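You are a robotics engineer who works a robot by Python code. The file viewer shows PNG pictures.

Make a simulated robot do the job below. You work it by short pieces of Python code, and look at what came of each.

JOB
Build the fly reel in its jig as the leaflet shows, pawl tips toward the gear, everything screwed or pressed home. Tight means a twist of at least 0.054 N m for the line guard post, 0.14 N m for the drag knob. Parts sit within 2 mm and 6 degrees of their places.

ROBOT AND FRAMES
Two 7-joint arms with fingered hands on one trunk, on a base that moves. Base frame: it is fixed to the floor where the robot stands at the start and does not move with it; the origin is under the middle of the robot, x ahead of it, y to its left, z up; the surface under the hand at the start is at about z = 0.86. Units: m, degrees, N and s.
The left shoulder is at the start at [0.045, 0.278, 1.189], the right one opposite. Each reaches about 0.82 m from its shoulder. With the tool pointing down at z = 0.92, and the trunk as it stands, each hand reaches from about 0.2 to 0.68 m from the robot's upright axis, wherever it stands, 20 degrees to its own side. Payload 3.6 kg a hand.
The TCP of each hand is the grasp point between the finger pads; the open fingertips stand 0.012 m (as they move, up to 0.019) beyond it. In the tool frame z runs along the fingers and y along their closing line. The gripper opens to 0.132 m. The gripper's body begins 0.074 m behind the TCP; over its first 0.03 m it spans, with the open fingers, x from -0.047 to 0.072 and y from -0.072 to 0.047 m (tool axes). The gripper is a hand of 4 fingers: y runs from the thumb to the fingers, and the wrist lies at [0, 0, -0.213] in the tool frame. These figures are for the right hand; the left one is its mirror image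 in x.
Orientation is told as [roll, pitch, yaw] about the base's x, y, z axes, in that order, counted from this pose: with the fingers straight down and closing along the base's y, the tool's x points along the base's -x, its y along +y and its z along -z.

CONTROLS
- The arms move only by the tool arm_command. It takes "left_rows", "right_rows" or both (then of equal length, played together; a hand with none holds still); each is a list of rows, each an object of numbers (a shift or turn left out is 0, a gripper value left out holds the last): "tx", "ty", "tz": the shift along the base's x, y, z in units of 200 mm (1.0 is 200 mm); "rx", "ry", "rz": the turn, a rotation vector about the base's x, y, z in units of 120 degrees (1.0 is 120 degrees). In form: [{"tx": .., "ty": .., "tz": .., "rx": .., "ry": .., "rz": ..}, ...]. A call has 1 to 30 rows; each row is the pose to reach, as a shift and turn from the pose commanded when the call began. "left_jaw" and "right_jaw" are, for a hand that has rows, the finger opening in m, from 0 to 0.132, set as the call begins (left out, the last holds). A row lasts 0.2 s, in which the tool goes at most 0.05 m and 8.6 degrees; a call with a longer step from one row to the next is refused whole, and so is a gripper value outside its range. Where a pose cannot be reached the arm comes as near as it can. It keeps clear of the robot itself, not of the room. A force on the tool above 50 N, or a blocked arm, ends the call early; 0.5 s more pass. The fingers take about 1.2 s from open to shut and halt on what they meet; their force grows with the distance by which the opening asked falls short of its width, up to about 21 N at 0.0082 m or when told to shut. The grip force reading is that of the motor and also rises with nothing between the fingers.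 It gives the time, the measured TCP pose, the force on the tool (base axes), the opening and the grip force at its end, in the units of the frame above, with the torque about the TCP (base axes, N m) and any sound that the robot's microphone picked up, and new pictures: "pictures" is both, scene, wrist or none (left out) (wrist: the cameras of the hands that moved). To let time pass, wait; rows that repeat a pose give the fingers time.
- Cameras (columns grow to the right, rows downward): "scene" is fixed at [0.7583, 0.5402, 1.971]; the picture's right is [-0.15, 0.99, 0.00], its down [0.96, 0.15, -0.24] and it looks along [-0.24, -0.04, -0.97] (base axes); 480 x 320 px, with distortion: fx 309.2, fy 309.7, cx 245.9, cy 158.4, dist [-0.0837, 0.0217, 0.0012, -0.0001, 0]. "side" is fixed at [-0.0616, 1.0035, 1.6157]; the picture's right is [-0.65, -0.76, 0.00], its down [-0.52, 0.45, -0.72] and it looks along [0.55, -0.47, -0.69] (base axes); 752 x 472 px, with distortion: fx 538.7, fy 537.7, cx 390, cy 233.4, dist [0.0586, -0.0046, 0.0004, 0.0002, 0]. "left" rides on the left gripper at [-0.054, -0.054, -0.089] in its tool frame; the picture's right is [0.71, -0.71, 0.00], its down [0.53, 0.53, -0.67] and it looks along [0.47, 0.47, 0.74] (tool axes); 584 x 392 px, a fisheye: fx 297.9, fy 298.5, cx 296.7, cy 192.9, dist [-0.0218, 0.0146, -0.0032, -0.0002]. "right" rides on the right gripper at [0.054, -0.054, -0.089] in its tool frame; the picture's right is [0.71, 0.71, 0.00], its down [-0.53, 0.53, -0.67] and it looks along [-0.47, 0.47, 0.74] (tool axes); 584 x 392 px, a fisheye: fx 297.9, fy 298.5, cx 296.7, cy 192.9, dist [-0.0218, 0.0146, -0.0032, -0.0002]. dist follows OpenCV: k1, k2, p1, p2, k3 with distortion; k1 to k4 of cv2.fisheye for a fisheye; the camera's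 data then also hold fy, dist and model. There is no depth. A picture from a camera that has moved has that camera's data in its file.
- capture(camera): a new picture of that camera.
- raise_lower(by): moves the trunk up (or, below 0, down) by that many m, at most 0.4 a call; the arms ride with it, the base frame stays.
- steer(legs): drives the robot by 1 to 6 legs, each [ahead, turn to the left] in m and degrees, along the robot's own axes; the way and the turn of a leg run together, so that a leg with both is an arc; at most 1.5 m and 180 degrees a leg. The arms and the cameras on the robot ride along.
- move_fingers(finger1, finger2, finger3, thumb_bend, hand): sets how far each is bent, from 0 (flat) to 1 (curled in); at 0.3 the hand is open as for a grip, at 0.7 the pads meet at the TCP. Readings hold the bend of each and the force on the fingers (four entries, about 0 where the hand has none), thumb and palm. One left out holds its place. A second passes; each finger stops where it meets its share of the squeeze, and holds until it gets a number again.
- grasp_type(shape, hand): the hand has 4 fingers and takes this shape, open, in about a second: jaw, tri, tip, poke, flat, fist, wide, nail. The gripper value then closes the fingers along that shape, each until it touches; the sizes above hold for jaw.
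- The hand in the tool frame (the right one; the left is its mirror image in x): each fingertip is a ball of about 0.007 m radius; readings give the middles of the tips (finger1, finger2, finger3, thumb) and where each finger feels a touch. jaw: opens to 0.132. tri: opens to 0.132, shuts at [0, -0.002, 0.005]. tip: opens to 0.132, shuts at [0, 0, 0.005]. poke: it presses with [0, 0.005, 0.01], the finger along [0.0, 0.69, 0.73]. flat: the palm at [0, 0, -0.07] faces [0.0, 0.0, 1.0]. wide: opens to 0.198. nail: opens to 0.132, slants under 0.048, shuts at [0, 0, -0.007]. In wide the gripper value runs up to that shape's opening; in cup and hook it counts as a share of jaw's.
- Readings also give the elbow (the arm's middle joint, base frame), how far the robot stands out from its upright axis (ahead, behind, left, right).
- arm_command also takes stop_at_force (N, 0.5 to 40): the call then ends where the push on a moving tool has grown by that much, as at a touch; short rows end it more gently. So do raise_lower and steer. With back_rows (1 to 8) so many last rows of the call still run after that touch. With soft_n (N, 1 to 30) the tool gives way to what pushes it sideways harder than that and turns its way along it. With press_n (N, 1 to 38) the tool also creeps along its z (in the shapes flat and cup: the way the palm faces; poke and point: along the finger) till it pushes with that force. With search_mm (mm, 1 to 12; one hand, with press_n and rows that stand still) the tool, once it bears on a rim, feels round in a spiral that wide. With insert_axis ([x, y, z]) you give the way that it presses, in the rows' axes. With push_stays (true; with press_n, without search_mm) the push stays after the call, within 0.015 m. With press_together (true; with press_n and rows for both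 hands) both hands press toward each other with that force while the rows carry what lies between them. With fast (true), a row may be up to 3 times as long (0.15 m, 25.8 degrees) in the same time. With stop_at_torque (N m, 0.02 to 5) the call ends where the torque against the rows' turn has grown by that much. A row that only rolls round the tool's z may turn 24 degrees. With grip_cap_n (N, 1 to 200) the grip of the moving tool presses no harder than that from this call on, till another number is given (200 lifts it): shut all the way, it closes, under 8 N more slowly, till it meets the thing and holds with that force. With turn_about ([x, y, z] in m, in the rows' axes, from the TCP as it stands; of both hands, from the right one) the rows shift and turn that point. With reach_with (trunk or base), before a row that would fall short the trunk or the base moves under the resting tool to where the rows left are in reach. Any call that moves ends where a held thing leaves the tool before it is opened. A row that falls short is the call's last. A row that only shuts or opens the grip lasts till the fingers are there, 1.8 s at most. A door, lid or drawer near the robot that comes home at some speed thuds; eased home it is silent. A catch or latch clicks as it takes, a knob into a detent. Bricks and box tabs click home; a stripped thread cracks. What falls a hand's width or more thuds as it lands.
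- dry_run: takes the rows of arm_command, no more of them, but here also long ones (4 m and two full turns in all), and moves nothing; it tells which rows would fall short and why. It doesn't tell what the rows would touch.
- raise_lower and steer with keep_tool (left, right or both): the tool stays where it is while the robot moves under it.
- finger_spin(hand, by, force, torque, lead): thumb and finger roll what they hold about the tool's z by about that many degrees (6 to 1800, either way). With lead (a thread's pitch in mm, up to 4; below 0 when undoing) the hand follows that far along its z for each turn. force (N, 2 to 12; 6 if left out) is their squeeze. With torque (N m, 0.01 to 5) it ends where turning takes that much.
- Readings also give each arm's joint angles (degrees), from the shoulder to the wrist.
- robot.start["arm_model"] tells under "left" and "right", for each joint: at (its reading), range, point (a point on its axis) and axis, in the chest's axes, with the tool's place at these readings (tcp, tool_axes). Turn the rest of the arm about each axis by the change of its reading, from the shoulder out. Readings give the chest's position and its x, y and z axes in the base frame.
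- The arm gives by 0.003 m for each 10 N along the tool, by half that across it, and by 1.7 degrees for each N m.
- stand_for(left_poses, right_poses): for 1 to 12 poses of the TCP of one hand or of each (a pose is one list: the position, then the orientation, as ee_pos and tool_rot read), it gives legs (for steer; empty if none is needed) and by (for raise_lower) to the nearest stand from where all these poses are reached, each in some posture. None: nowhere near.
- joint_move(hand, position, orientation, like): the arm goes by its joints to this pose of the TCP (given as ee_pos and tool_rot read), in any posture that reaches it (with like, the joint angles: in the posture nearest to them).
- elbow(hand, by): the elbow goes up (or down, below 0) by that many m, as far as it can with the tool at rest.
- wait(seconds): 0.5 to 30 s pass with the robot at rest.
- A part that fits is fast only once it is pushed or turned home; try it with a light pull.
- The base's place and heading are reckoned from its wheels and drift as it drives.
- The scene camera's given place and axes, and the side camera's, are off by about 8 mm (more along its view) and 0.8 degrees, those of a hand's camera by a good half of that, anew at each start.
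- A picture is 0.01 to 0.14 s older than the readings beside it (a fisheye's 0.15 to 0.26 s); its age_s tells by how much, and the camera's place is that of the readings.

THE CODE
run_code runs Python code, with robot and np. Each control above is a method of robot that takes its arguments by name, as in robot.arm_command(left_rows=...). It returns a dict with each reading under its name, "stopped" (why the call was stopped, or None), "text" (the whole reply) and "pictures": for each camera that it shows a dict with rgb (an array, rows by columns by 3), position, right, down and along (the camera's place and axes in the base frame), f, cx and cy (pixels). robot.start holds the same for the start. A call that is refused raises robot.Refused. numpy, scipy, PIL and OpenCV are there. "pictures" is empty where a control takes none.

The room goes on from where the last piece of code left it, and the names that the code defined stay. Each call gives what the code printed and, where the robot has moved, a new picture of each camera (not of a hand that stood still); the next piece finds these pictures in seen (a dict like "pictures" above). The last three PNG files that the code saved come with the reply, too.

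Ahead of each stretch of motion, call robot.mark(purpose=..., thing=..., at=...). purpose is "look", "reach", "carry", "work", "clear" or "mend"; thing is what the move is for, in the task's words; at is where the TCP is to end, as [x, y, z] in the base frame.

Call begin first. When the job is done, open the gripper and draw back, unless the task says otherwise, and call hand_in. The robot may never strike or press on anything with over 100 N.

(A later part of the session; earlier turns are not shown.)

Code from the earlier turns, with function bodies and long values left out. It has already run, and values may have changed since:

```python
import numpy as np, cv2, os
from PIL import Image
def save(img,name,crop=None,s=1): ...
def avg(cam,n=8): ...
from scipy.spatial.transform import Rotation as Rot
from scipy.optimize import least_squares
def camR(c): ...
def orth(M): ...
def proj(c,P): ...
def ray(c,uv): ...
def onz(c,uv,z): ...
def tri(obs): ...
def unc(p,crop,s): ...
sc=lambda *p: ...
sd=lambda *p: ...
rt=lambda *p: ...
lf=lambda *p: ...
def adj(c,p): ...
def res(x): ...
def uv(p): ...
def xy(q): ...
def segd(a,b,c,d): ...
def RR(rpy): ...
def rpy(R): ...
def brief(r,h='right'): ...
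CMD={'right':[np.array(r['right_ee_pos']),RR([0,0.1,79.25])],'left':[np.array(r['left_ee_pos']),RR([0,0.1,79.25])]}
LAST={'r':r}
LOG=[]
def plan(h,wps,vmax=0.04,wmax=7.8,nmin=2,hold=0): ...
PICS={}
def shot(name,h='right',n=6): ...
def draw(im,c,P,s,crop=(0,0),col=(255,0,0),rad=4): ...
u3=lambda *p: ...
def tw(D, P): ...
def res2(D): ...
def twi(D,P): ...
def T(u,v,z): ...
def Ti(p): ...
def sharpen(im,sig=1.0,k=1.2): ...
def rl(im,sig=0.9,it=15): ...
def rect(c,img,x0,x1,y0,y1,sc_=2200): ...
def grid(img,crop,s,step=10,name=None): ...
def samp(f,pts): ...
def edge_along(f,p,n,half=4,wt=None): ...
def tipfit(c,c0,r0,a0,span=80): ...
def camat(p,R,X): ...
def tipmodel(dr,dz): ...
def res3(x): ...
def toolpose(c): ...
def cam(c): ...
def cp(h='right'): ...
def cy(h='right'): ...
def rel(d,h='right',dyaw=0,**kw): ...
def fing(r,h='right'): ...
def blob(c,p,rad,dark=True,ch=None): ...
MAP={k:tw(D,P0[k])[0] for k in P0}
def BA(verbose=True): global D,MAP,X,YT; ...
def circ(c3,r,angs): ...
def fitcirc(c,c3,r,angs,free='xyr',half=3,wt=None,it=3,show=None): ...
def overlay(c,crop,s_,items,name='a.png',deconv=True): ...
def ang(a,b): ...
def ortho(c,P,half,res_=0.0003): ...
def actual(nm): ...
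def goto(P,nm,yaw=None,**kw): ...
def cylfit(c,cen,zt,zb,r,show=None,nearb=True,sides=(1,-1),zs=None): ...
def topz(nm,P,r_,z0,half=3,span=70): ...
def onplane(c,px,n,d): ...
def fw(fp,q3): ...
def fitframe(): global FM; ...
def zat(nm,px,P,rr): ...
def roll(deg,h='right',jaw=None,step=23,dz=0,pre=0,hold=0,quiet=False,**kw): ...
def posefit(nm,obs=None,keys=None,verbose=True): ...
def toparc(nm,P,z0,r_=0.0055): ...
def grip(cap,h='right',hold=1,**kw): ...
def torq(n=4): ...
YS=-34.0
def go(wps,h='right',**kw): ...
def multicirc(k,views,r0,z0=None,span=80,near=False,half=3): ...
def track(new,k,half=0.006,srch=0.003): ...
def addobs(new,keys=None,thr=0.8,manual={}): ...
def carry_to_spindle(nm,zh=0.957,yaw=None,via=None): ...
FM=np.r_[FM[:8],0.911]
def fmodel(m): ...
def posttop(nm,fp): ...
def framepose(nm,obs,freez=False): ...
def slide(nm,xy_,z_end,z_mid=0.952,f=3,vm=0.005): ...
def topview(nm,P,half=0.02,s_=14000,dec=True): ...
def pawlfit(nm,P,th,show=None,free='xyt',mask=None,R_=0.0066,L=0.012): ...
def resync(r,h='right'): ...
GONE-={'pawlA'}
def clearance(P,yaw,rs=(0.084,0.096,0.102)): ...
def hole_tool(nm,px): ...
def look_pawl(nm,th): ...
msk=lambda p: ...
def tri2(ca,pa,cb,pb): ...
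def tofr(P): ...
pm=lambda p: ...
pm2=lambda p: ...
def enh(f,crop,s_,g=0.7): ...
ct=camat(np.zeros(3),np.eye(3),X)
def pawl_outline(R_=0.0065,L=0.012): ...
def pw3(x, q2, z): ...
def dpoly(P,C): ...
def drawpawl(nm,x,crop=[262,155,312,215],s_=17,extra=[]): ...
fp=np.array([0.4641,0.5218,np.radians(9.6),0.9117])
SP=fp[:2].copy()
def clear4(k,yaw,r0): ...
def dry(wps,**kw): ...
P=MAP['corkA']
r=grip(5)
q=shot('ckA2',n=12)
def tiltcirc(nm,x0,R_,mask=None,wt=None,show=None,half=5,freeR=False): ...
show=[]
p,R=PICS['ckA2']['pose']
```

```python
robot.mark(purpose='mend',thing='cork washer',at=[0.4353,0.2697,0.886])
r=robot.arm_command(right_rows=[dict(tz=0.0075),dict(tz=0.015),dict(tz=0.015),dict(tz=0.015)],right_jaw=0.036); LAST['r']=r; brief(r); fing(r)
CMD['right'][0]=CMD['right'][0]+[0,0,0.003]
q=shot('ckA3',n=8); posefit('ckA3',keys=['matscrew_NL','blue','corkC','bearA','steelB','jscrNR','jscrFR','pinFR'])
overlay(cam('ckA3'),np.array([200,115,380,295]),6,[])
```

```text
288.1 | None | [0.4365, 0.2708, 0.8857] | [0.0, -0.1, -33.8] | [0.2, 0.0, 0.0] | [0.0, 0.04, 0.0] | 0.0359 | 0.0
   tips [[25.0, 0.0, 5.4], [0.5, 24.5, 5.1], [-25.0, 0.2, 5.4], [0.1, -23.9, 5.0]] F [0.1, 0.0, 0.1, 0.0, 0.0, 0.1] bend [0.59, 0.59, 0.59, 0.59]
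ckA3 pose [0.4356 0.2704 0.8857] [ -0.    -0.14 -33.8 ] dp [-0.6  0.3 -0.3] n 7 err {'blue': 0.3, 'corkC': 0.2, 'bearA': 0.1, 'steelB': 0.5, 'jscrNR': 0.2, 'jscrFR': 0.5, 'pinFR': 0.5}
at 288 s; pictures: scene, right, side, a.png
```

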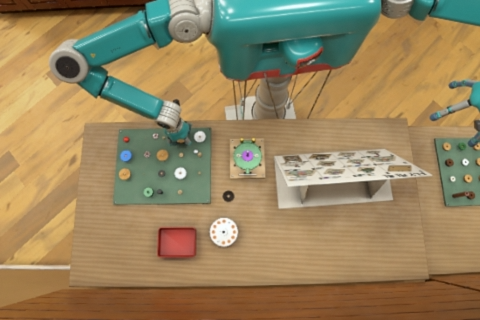

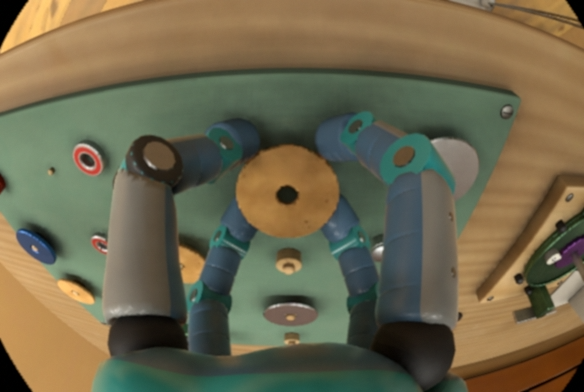

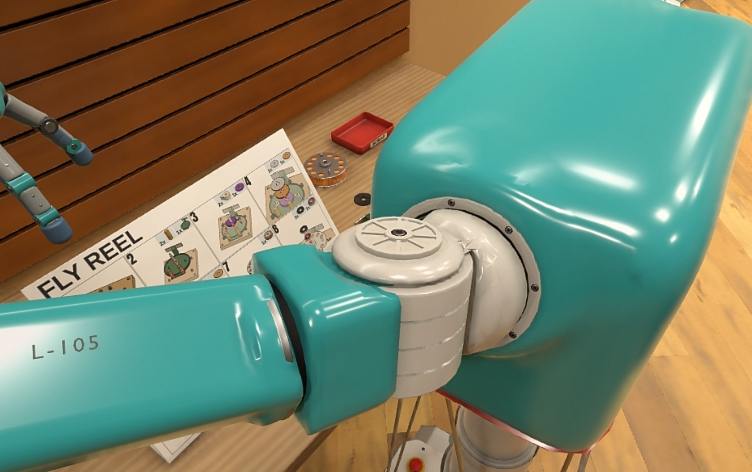

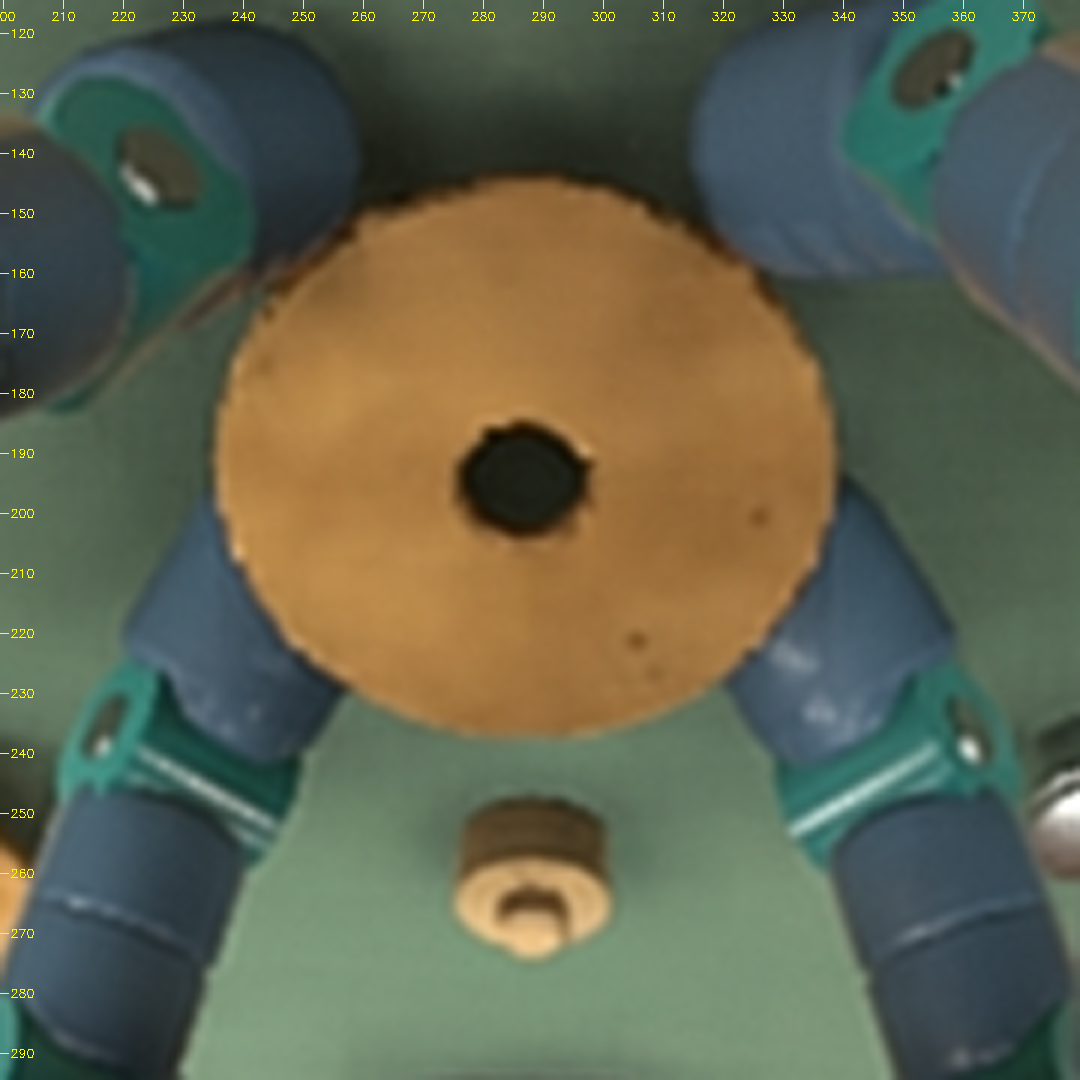

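```python
show=[]; xx=tiltcirc('ckA3',[-0.0015,0.0015,-0.003,-0.15,-0.15],0.0205,wt=np.array([-1,0,1.]),show=show,half=5)
p,R=PICS['ckA3']['pose']; print('peg in tool',R.T@(MAP['corkA']-p))
x1=tiltcirc('ckA1',[0,0,0.005,0,0],0.0205,wt=np.array([-1,0,1.]),half=5); p,R=PICS['ckA1']['pose']; print('on the peg',p+R@x1[:3])
for nm in ['gear2','gear3','gear5']:
    print(nm,actual(nm))
ims=[enh(PICS[k]['f32'],[200,110,380,260],4,1.0) for k in ['ckA1','ckA3','gear2','gear3']]
Image.fromarray(np.vstack([np.hstack(ims[:2]),np.hstack(ims[2:])])).save('a.png')
```

```text
disc centre [-1.42  1.09 -2.43] tilt [-10.8 -11.9] res 0.15
peg in tool [-0.    -0.001  0.005]
 disc centre [ 0.66 -1.74  3.44] tilt [-1.1 -0.8] res 0.18
on the peg [0.4331 0.2691 0.8823]
gear2 [0.501  0.2817 0.8856]
gear3 [0.4652 0.5194 0.9574]
gear5 [0.4626 0.5218 0.8906]
at 288 s; pictures: a.png
```

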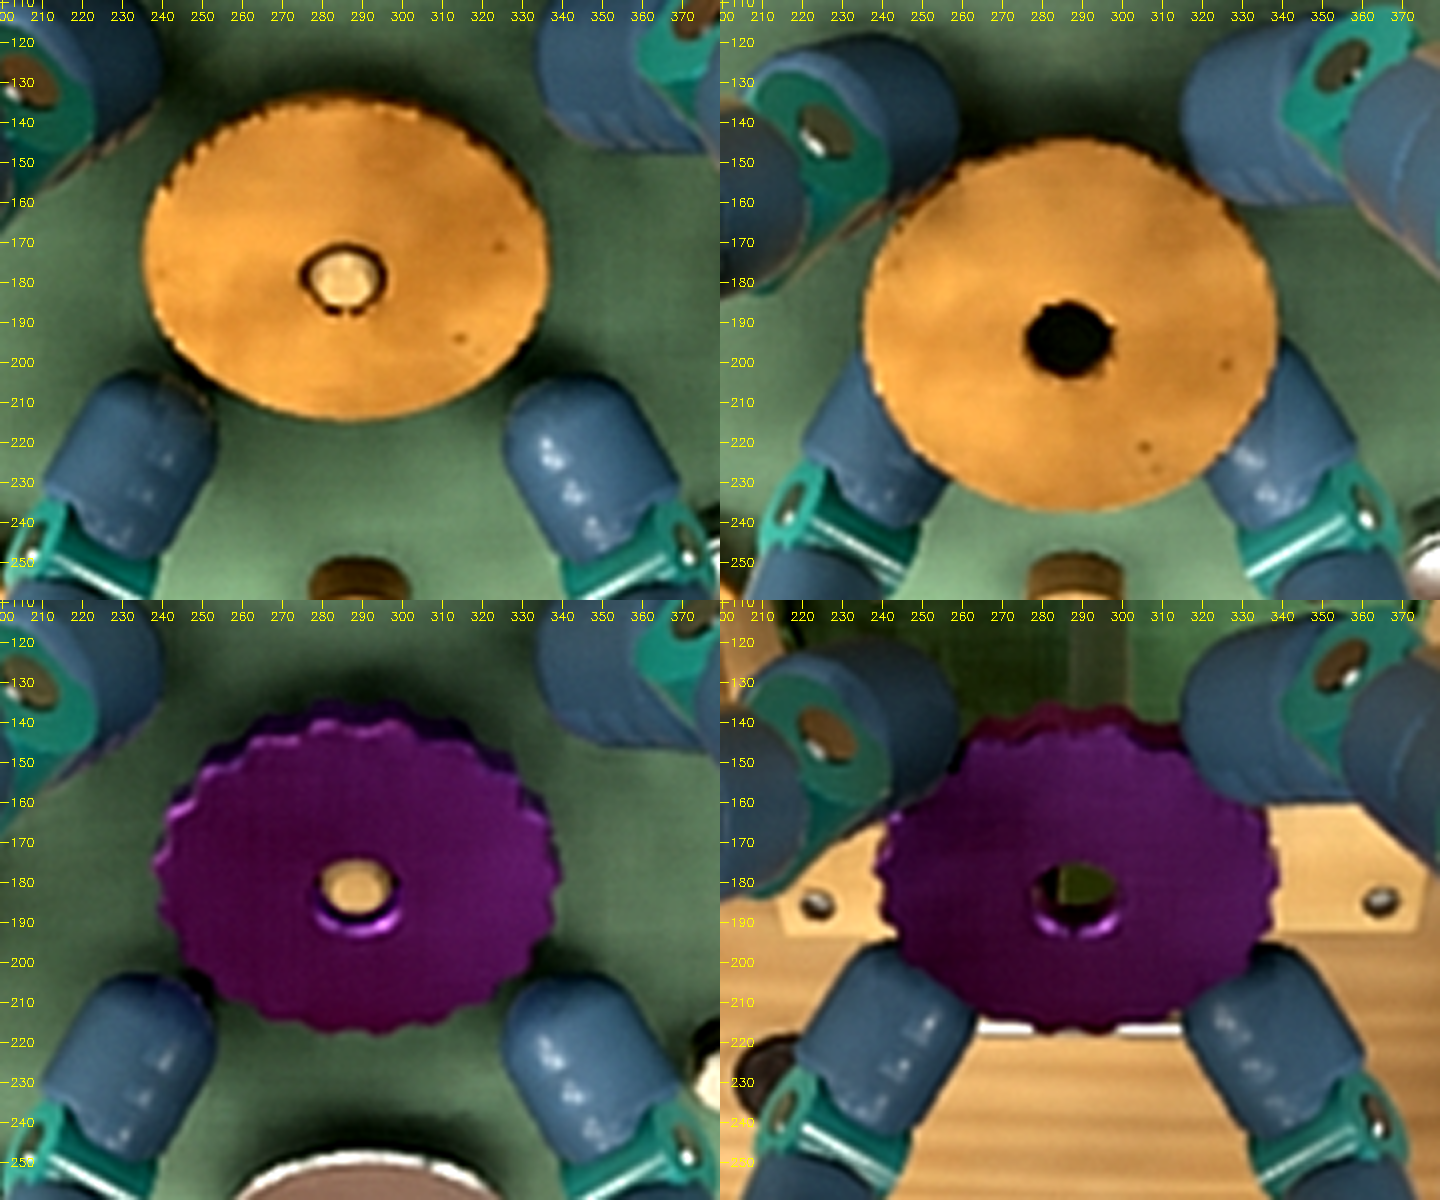

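```python
print([ (r_['time'],r_.get('right_touch')) for h_,pe_,ee_,r_ in LOG if 195<r_['time']<204])
robot.mark(purpose='mend',thing='cork washer',at=[0.432,0.2692,0.883])
p0=cp()
r=go([(p0+[-0.0037,-0.0012,-0.0005],YS),(p0+[-0.0037,-0.0012,-0.0028],YS)],vmax=0.002,hold=2)
q=shot('ckA4',n=8); posefit('ckA4',keys=['matscrew_NL','blue','corkC','bearA','steelB','jscrNR','jscrFR','pinFR'])
show=[]; xx=tiltcirc('ckA4',[-0.0027,0.0024,-0.0003,-0.19,-0.2],0.021,wt=np.array([-1,0,1.]),show=show,half=5)
p,R=PICS['ckA4']['pose']; print('peg in tool',R.T@(MAP['corkA']-p))
a=overlay(cam('ckA4'),np.array([220,130,360,250]),8,show)
```

```text
[(196.9, [[0.0196, 0.0007, 0.0049], [0.0014, 0.0214, 0.005], [-0.0212, -0.0013, 0.0046], [-0.0009, -0.0195, 0.0046]]), (199.2, [[0.0203, 0.0005, 0.0052], [0.0007, 0.022, 0.0051], [-0.0211, -0.0011, 0.0051], [-0.0005, -0.0198, 0.0045]]), (201.1, [[0.0196, 0.0002, 0.0051], [0.0012, 0.0219, 0.0045], [-0.0214, -0.0005, 0.0047], [-0.0015, -0.0204, 0.0047]]), (203.7, [[0.0208, 0.0009, 0.0066], [0.0011, 0.0221, 0.0054], [-0.0226, -0.001, 0.0053], [-0.0011, -0.0198, 0.005]])]
289.6 | None | [0.433, 0.2692, 0.8828] | [0.0, -0.1, -33.8] | [0.1, 0.1, -0.5] | [0.01, -0.01, -0.01] | 0.0359 | 0.1
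   meas-cmd mm [ 1.1  0.4 -0.2] elbow [0.3835, 0.0381, 1.2685] q [16.4, 86.4, -68.4, 134.7, 45.3, -58.0, 27.6]
    ["right joints allow a turn about the tool's z of: [240.0, -230.0]"]
ckA4 pose [0.4322 0.2692 0.8834] [ -0.03  -0.15 -33.82] dp [-0.   0.2  0.4] n 7 err {'blue': 0.3, 'corkC': 0.3, 'bearA': 0.3, 'steelB': 0.6, 'jscrNR': 0.2, 'jscrFR': 0.4, 'pinFR': 0.3}
 disc centre [-2.4   2.15 -0.38] tilt [-10.8 -11.4] res 0.13
peg in tool [-0.0023  0.0019  0.0027]
at 290 s; pictures: scene, right, side, a.png
```

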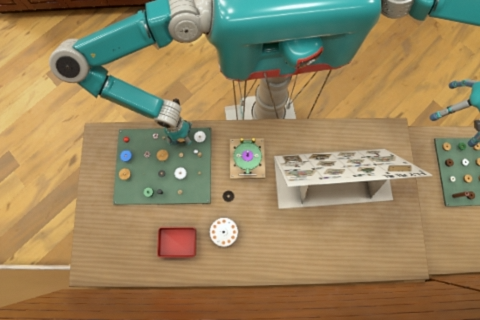

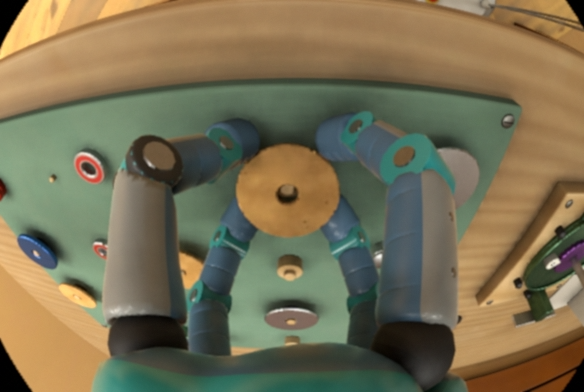

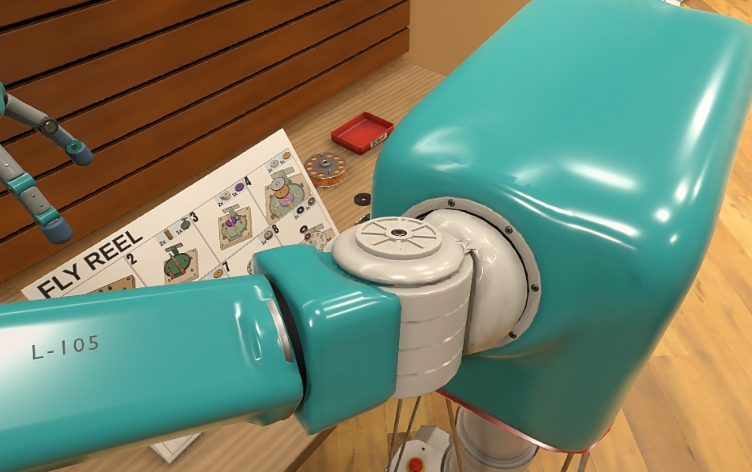

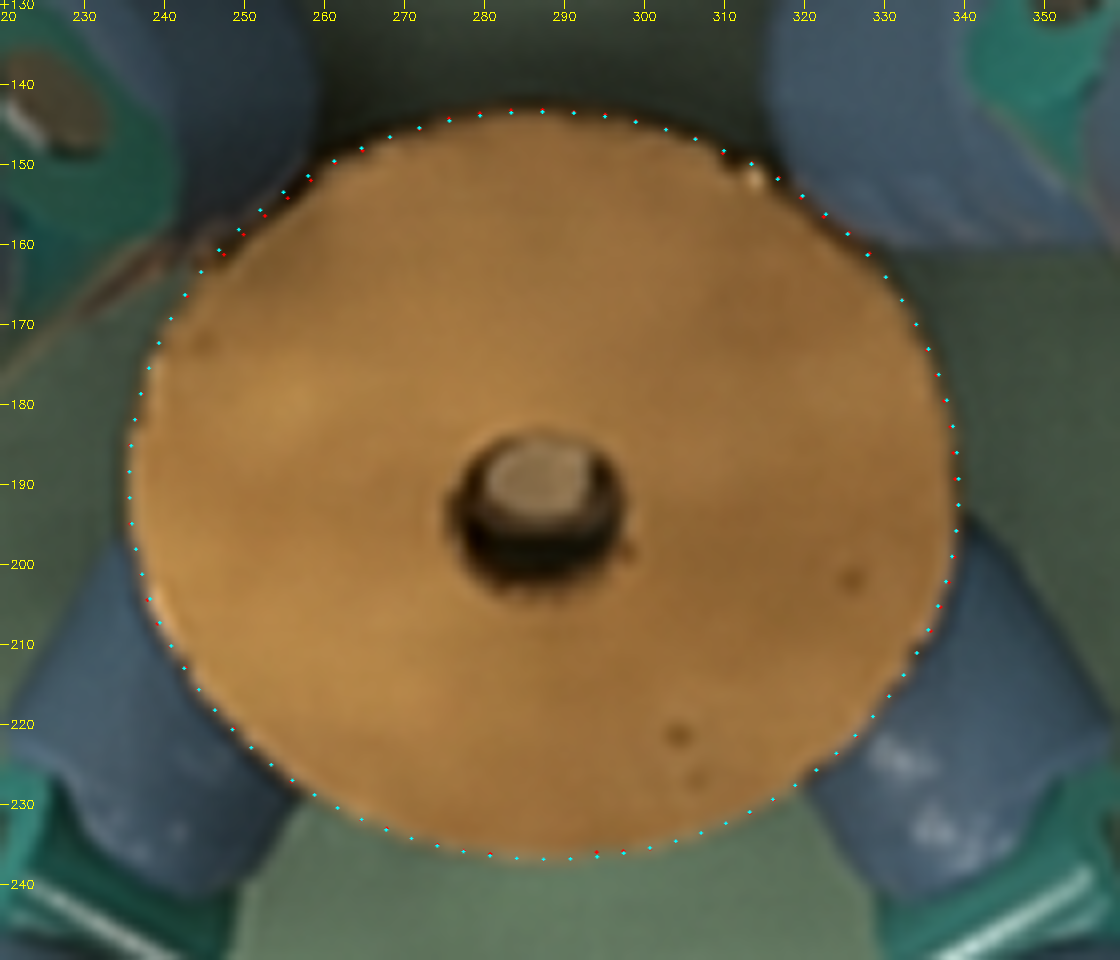

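```python
r=robot.arm_command(right_rows=[dict(tx=0.0)],right_jaw=0.052); LAST['r']=r; brief(r); fing(r)
q=shot('ckA5',n=12); posefit('ckA5',keys=['matscrew_NL','blue','corkC','bearA','steelB','jscrNR','jscrFR','pinFR'])
show=[]; xx=tiltcirc('ckA5',[-0.0023,0.0019,0.003,0,0],0.021,wt=np.array([-1,0,1.]),show=show,half=5)
p,R=PICS['ckA5']['pose']; print('peg in tool',R.T@(MAP['corkA']-p), 'disc',p+R@xx[:3])
Image.fromarray(enh(PICS['ckA5']['f32'],[220,125,360,245],9,0.6)).save('a.png')
```

```text
290.4 | None | [0.4331, 0.2692, 0.8829] | [0.0, -0.1, -33.8] | [-0.9, 0.4, 0.0] | [-0.02, -0.01, -0.02] | 0.0513 | 0.2
   tips [[33.3, 0.1, 5.2], [0.5, 33.4, 5.1], [-33.4, -0.3, 6.4], [-0.4, -32.5, 5.7]] F [0.0, 0.1, 0.1, 0.0, 0.0, 0.1] bend [0.54, 0.54, 0.54, 0.54]
ckA5 pose [0.4322 0.2692 0.8835] [ -0.02  -0.14 -33.83] dp [-0.   0.2  0.4] n 7 err {'blue': 0.2, 'corkC': 0.3, 'bearA': 0.2, 'steelB': 0.6, 'jscrNR': 0.2, 'jscrFR': 0.5, 'pinFR': 0.3}
 disc centre [-1.99  2.04  3.35] tilt [-0.6 -0.6] res 0.19
peg in tool [-0.0022  0.0019  0.0028] disc [0.435  0.2698 0.8801]
at 290 s; pictures: scene, right, side, a.png
```

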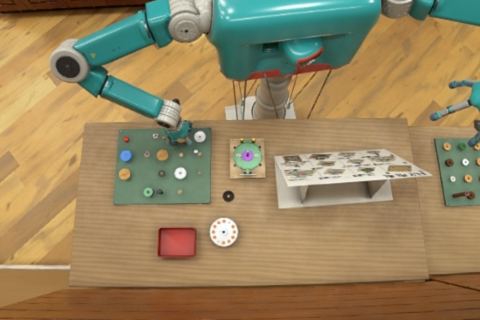

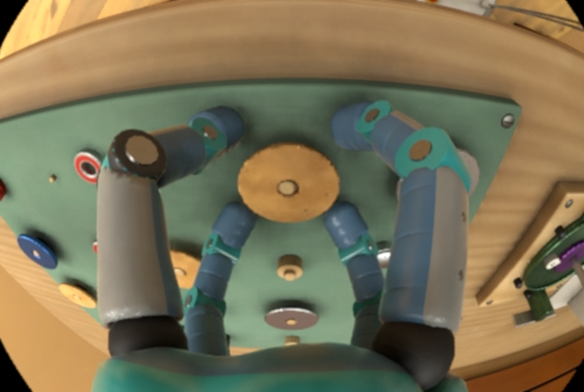

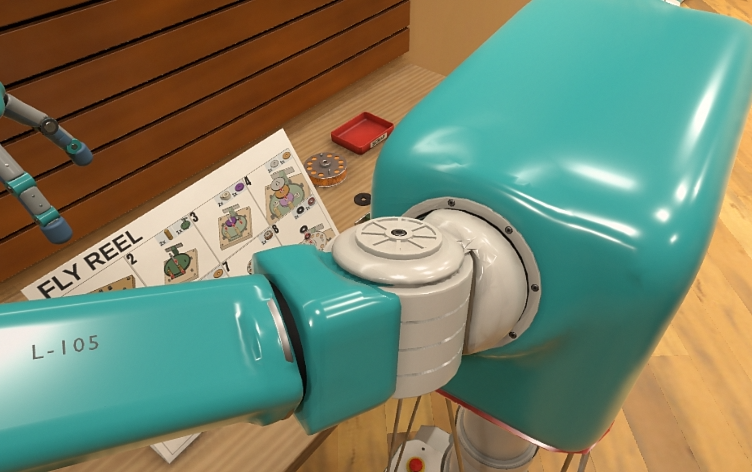

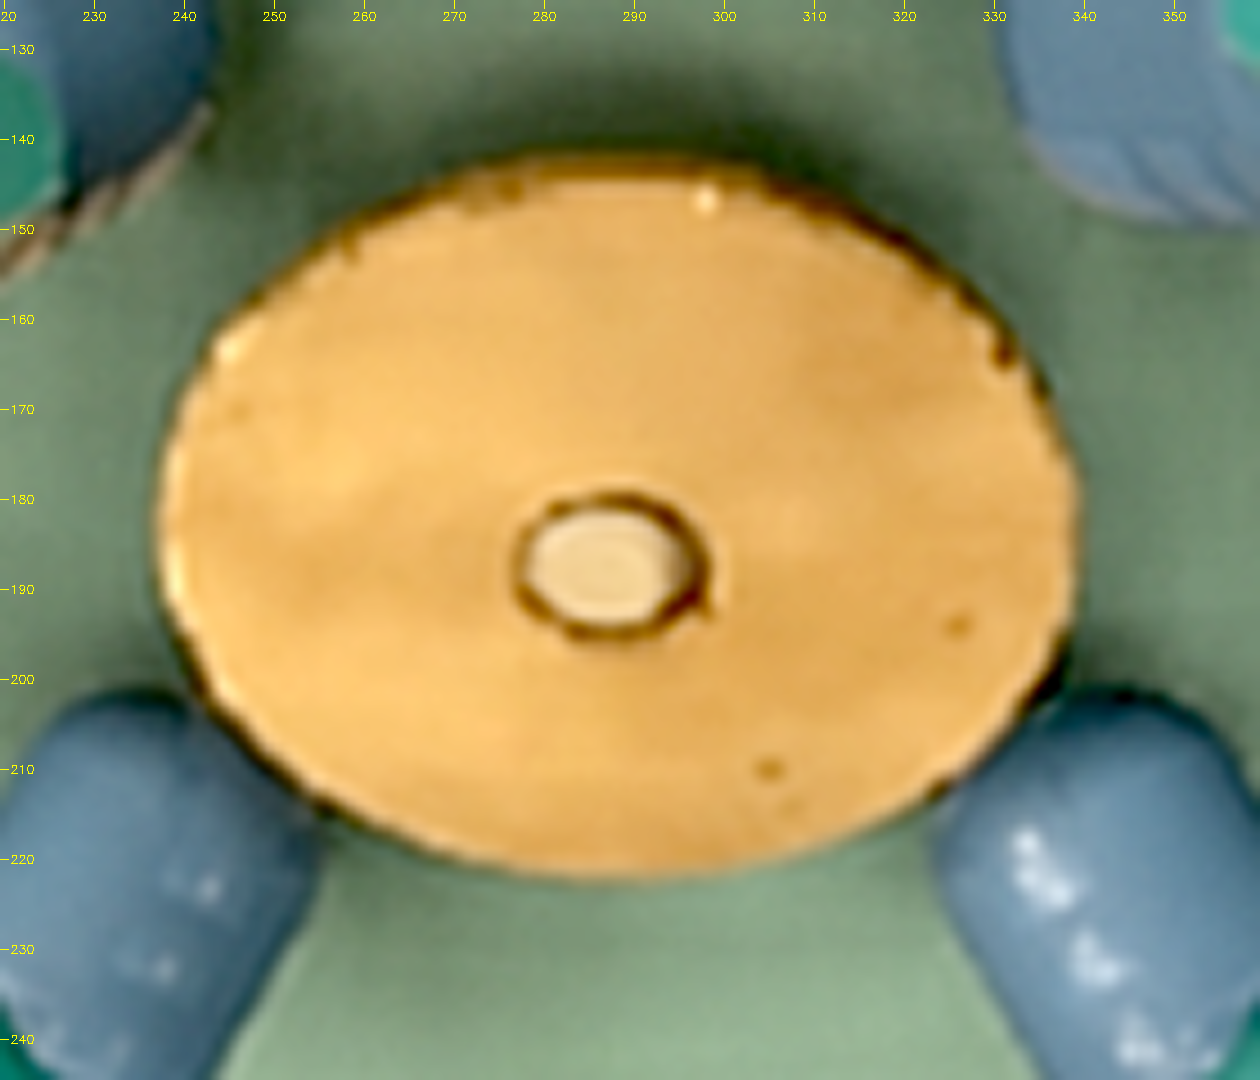

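```python
robot.mark(purpose='reach',thing='cork washer',at=[0.435,0.2698,0.8845])
r=goto([0.4351,0.2697,0.8847],'ckA5',vmax=0.003,hold=1)
q=shot('ckA6',n=6); posefit('ckA6',keys=['matscrew_NL','blue','corkC','bearA','steelB','jscrNR','jscrFR','pinFR'])
xx=tiltcirc('ckA6',[0,0,0.0045,0,0],0.021,wt=np.array([-1,0,1.]),half=5)
def close_to(jaw,cap,n=1):
    r=robot.arm_command(right_rows=[dict(tx=0.0)]*n,right_jaw=jaw,grip_cap_n=cap); LAST['r']=r; brief(r); fing(r); print('   touch',[None if t is None else np.round(np.array(t)*1000,1).tolist() for t in r.get('right_touch') or []]); return r
if np.hypot(*xx[:2])<0.001 and 0.0037<xx[2]<0.0053:
    r=close_to(0.0392,2.0)
    q=shot('ckA7',n=6); show=[]
    xx=tiltcirc('ckA7',[0,0,0.0045,0,0],0.021,wt=np.array([-1,0,1.]),half=5,show=show)
    a=overlay(cam('ckA7'),np.array([220,120,360,240]),8,show)
```

```text
291.5 | None | [0.4355, 0.2678, 0.8854] | [0.0, -0.1, -33.8] | [-0.4, 0.9, -0.3] | [-0.02, -0.01, 0.02] | 0.0517 | 0.0
   meas-cmd mm [ 0.7 -1.5  1.2] elbow [0.3874, 0.0401, 1.2702] q [16.8, 86.6, -68.2, 134.6, 46.1, -58.0, 27.2]
    ["right joints allow a turn about the tool's z of: [240.0, -210.0]"]
ckA6 pose [0.4344 0.269  0.8851] [ -0.03  -0.06 -33.78] dp [-0.3  0.6 -0.5] n 7 err {'blue': 0.2, 'corkC': 0.1, 'bearA': 0.0, 'steelB': 0.4, 'jscrNR': 0.3, 'jscrFR': 0.3, 'pinFR': 0.7}
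 disc centre [-0.2   1.03  5.09] tilt [-0.7 -0.7] res 0.17
at 291 s; pictures: scene, side
```

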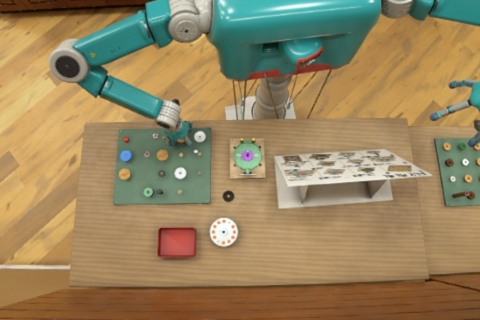

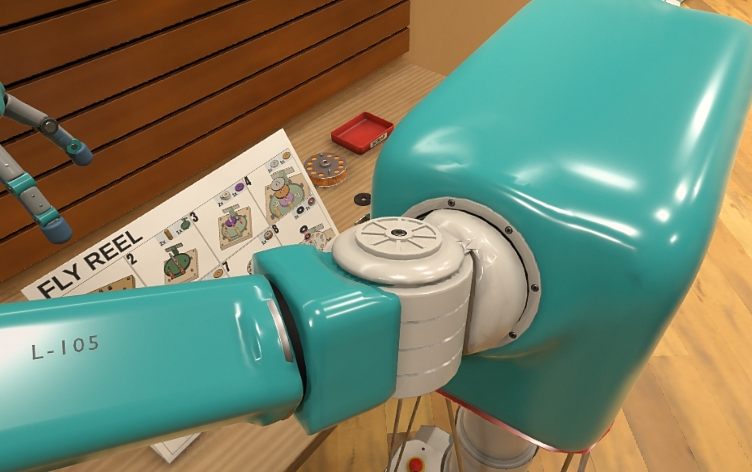

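```python
r=go([(cp()+[0.0006,0.0007,-0.0008],YS)],vmax=0.003,hold=3,jaw=0.0392,grip_cap_n=2.0); fing(r); print(r.get('right_touch'))
q=shot('ckA7',n=6); show=[]
xx=tiltcirc('ckA7',[0,0,0.0045,0,0],0.021,wt=np.array([-1,0,1.]),half=5,show=show)
a=overlay(cam('ckA7'),np.array([220,120,360,240]),8,show)
```

```text
293.0 | None | [0.4366, 0.2703, 0.8845] | [0.0, -0.1, -33.8] | [-0.2, -0.3, -0.1] | [-0.01, 0.01, 0.0] | 0.0409 | 2.4
   meas-cmd mm [1.2 0.3 1.1] elbow [0.3891, 0.0409, 1.2697] q [16.9, 86.3, -68.2, 134.4, 46.1, -58.1, 27.2]
    ["right joints allow a turn about the tool's z of: [240.0, -230.0]"]
   tips [[27.4, 0.1, 4.8], [0.4, 25.7, 5.2], [-26.5, 0.1, 5.2], [0.3, -26.0, 4.1]] F [1.0, 0.8, 1.6, 0.2, 1.1, 0.0] bend [0.58, 0.58, 0.58, 0.58]
[[0.0215, 0.0006, 0.0047], [0.0001, 0.0203, 0.0049], [-0.0209, -0.0007, 0.0051], [0.0003, -0.021, 0.0049]]
 disc centre [ 0.23 -0.15  4.36] tilt [-0.4 -0.8] res 0.17
at 293 s; pictures: scene, right, side, a.png
```

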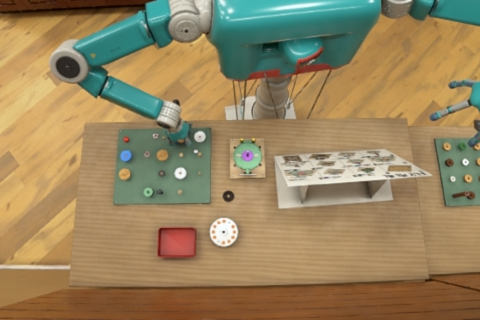

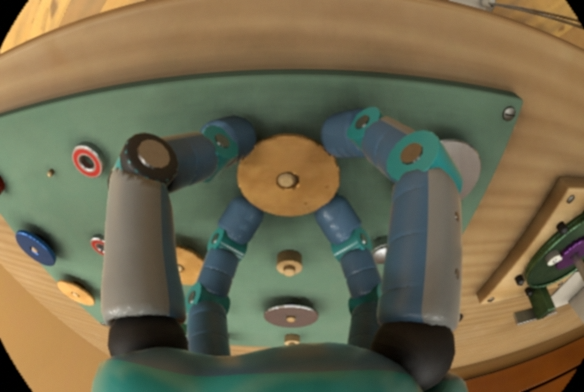

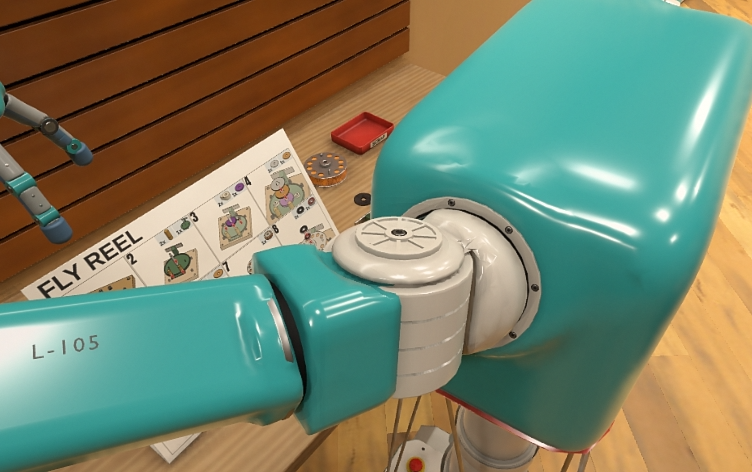

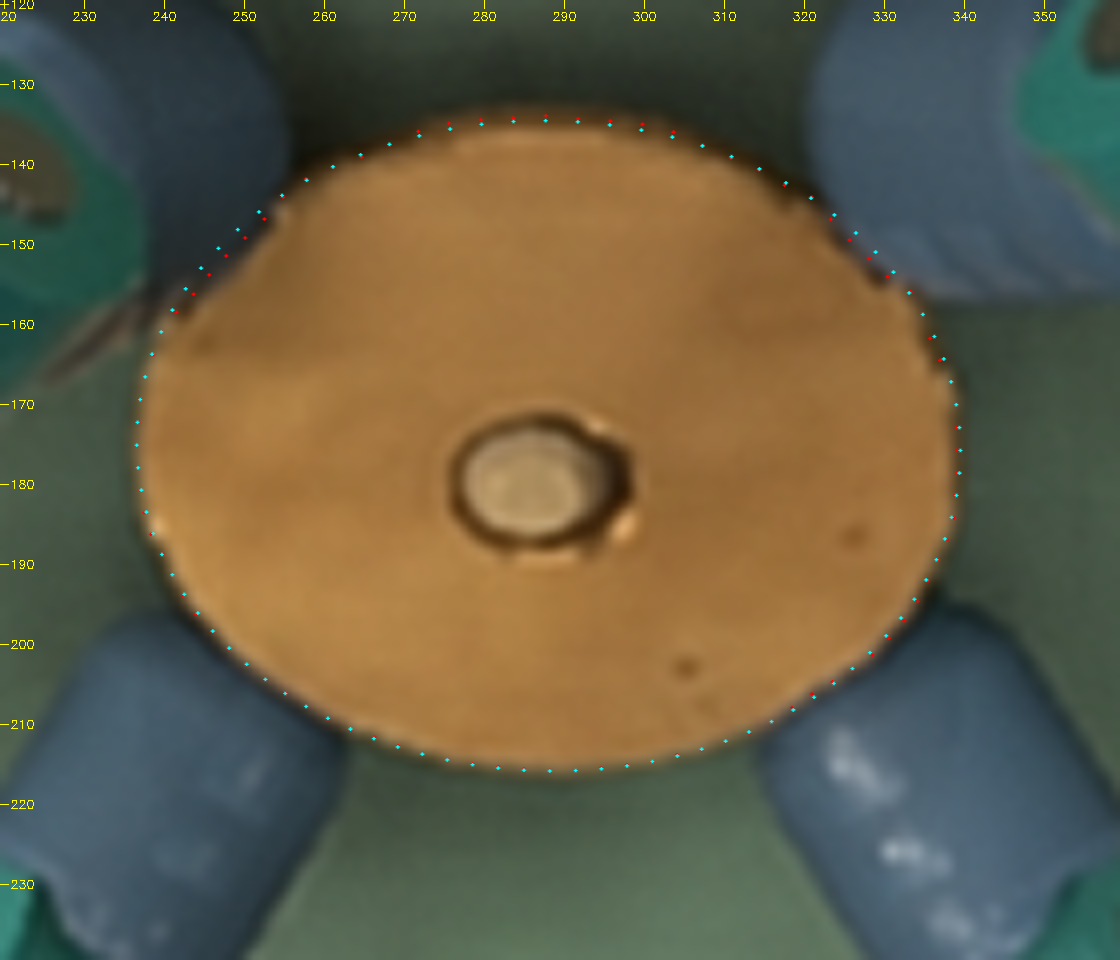

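```python
GONE.add('corkA')
robot.mark(purpose='carry',thing='cork washer',at=[float(SP[0]),float(SP[1]),0.888])
r=go([(cp()+[0,0,0.016],YS)],vmax=0.007); fing(r); print(r.get('right_touch'))
q=shot('ckA8',n=6); show=[]
xx=tiltcirc('ckA8',[0,0,0.0045,0,0],0.021,wt=np.array([-1,0,1.]),half=5,show=show)
a=overlay(cam('ckA8'),np.array([220,120,360,240]),8,show)
```

```text
294.1 | None | [0.4368, 0.2704, 0.9001] | [0.0, -0.1, -33.8] | [0.0, 0.8, 0.6] | [-0.02, 0.01, 0.0] | 0.0406 | 2.3
   meas-cmd mm [1.4 0.4 0.7] elbow [0.3857, 0.0396, 1.2812] q [17.8, 88.5, -67.2, 136.7, 48.1, -58.7, 27.2]
    ["right joints allow a turn about the tool's z of: [210.0, -210.0]"]
   tips [[27.4, 0.1, 4.8], [0.4, 25.7, 5.2], [-26.6, -0.4, 5.4], [0.3, -26.0, 4.1]] F [1.4, 0.9, 1.4, 0.0, 0.9, 0.0] bend [0.58, 0.58, 0.58, 0.58]
[[0.0214, -0.0007, 0.0043], [0.0006, 0.0203, 0.005], [-0.0216, 0.0001, 0.0053], [0.0002, -0.0198, 0.0047]]
 disc centre [0.33 0.01 4.41] tilt [-0.3 -0.7] res 0.2
at 294 s; pictures: scene, right, side, a.png
```

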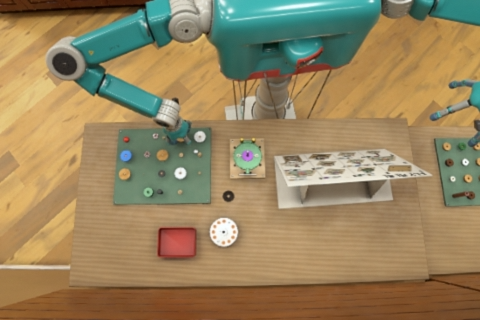

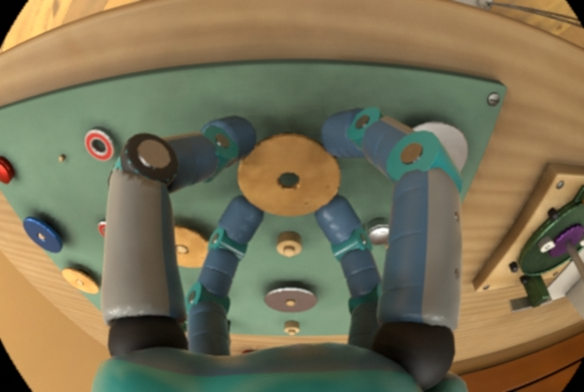

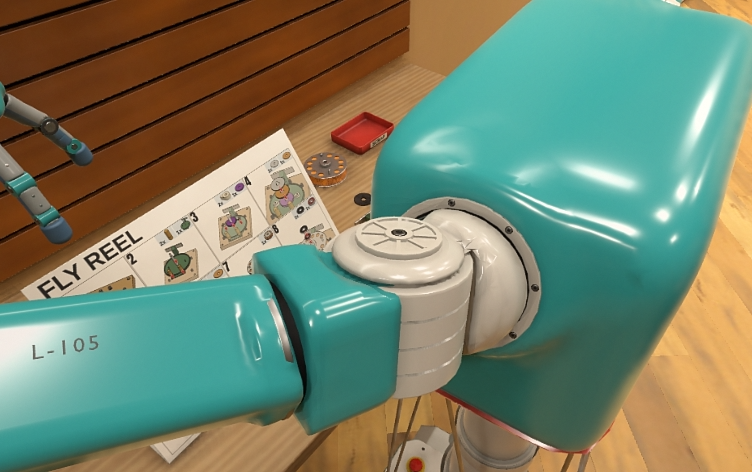

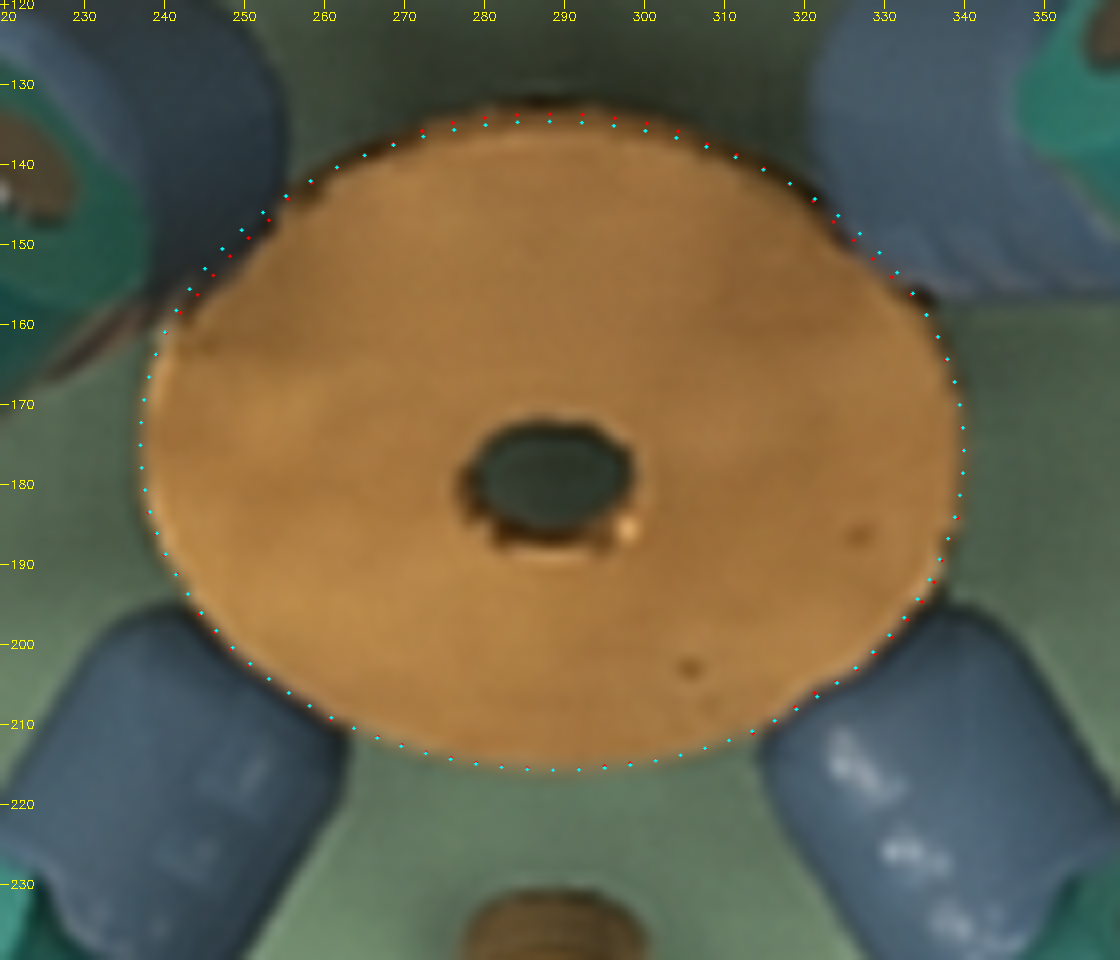

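```python
JK=['jscrNL','jscrNR','pinNL','pinNR','jscrFL','jscrFR','peg4','peg3','matscrew_NL','matscrew_FL']
OFFJ=np.array([0.0,0.0,0.0])
def to_spindle(ht,zh=0.952,vmax=0.032,yaw=None):
    yaw=YS if yaw is None else yaw
    p0=cp(); y0=cy(); e=np.r_[SP-(RR([0,0,yaw])@ht)[:2],zh]+OFFJ
    d=e-p0; L=np.linalg.norm(d[:2]); m1=p0+d*0.35; m1[2]=0.945; m2=e-d/L*0.05; m2[2]=0.966
    m1[0]=max(m1[0],0.475 if m1[1]>0.2 else m1[0]); m2[0]=max(m2[0],0.468)
    w=[(m1,y0+(yaw-y0)*0.35),(m2,y0+(yaw-y0)*0.85),(e+[0,-0.002,0.009],yaw),(e,yaw)]
    if p0[2]<0.895: w=[(p0+[0,0,0.014],y0)]+w
    return go(w,vmax=vmax,hold=2)
def at_spindle(nm,extra={}):
    global fp,SP
    q=shot(nm,n=6); posefit(nm,keys=JK); ob=posttop(nm,fp[:3]); ob.update(extra)
    if len(ob)>=2: x=framepose(nm,ob); fp=np.r_[x[:3],0.9117]; SP=fp[:2].copy()
    return PICS[nm]['pose']
r=to_spindle(np.array([0.0003,0,0.005])); fing(r)
p,R=at_spindle('ckA9'); show=[]
xx=tiltcirc('ckA9',[0,0,0.0045,0,0],0.021,wt=np.array([-1,0,1.]),half=4,show=show)
c=cam('ckA9'); M=fmodel(FM)
print('hole - spindle',np.round((p+R@xx[:3]-np.r_[SP,0.9407])*1000,2))
a=overlay(c,np.array([170,0,410,240]),5,show+[(proj(c,np.array([np.ravel(fw(fp[:3],M[k])) for k in M])),proj(c,circ(np.r_[SP,0.8808],0.0035,np.arange(0,360,20))))])
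```

```text
297.2 | None | [0.465, 0.5216, 0.9519] | [0.0, -0.1, -33.8] | [-0.4, -0.6, 1.1] | [-0.02, -0.01, -0.03] | 0.0408 | 2.0
   meas-cmd mm [ 0.7 -0.  -0.1] elbow [0.5081, 0.235, 1.1576] q [46.2, 42.5, -66.8, 125.4, 58.4, -94.8, 47.8]
    ["right joints allow a turn about the tool's z of: [140.0, -270.0]"]
   tips [[27.2, 0.2, 5.3], [0.4, 25.7, 5.2], [-26.6, -0.4, 5.4], [0.3, -26.0, 4.1]] F [1.5, 0.7, 1.4, 0.1, 0.9, 0.0] bend [0.58, 0.58, 0.58, 0.58]
ckA9 pose [0.4644 0.5215 0.9516] [  0.03  -0.03 -33.77] dp [-0.2 -0.7 -0.5] n 8 err {'jscrNL': 0.1, 'jscrNR': 0.3, 'pinNL': 0.5, 'pinNR': 0.4, 'jscrFL': 0.2, 'jscrFR': 0.2, 'peg4': 0.3, 'peg3': 0.6}
frame [0.4642 0.5219] 9.64 postz 0.9117 [ 0.4  0.  -0.4 -0. ]
 disc centre [-0.45  0.17  5.48] tilt [-2.  -0.7] res 0.37
hole - spindle [ 0.63 -0.52  5.41]
at 297 s; pictures: scene, right, side, a.png
```

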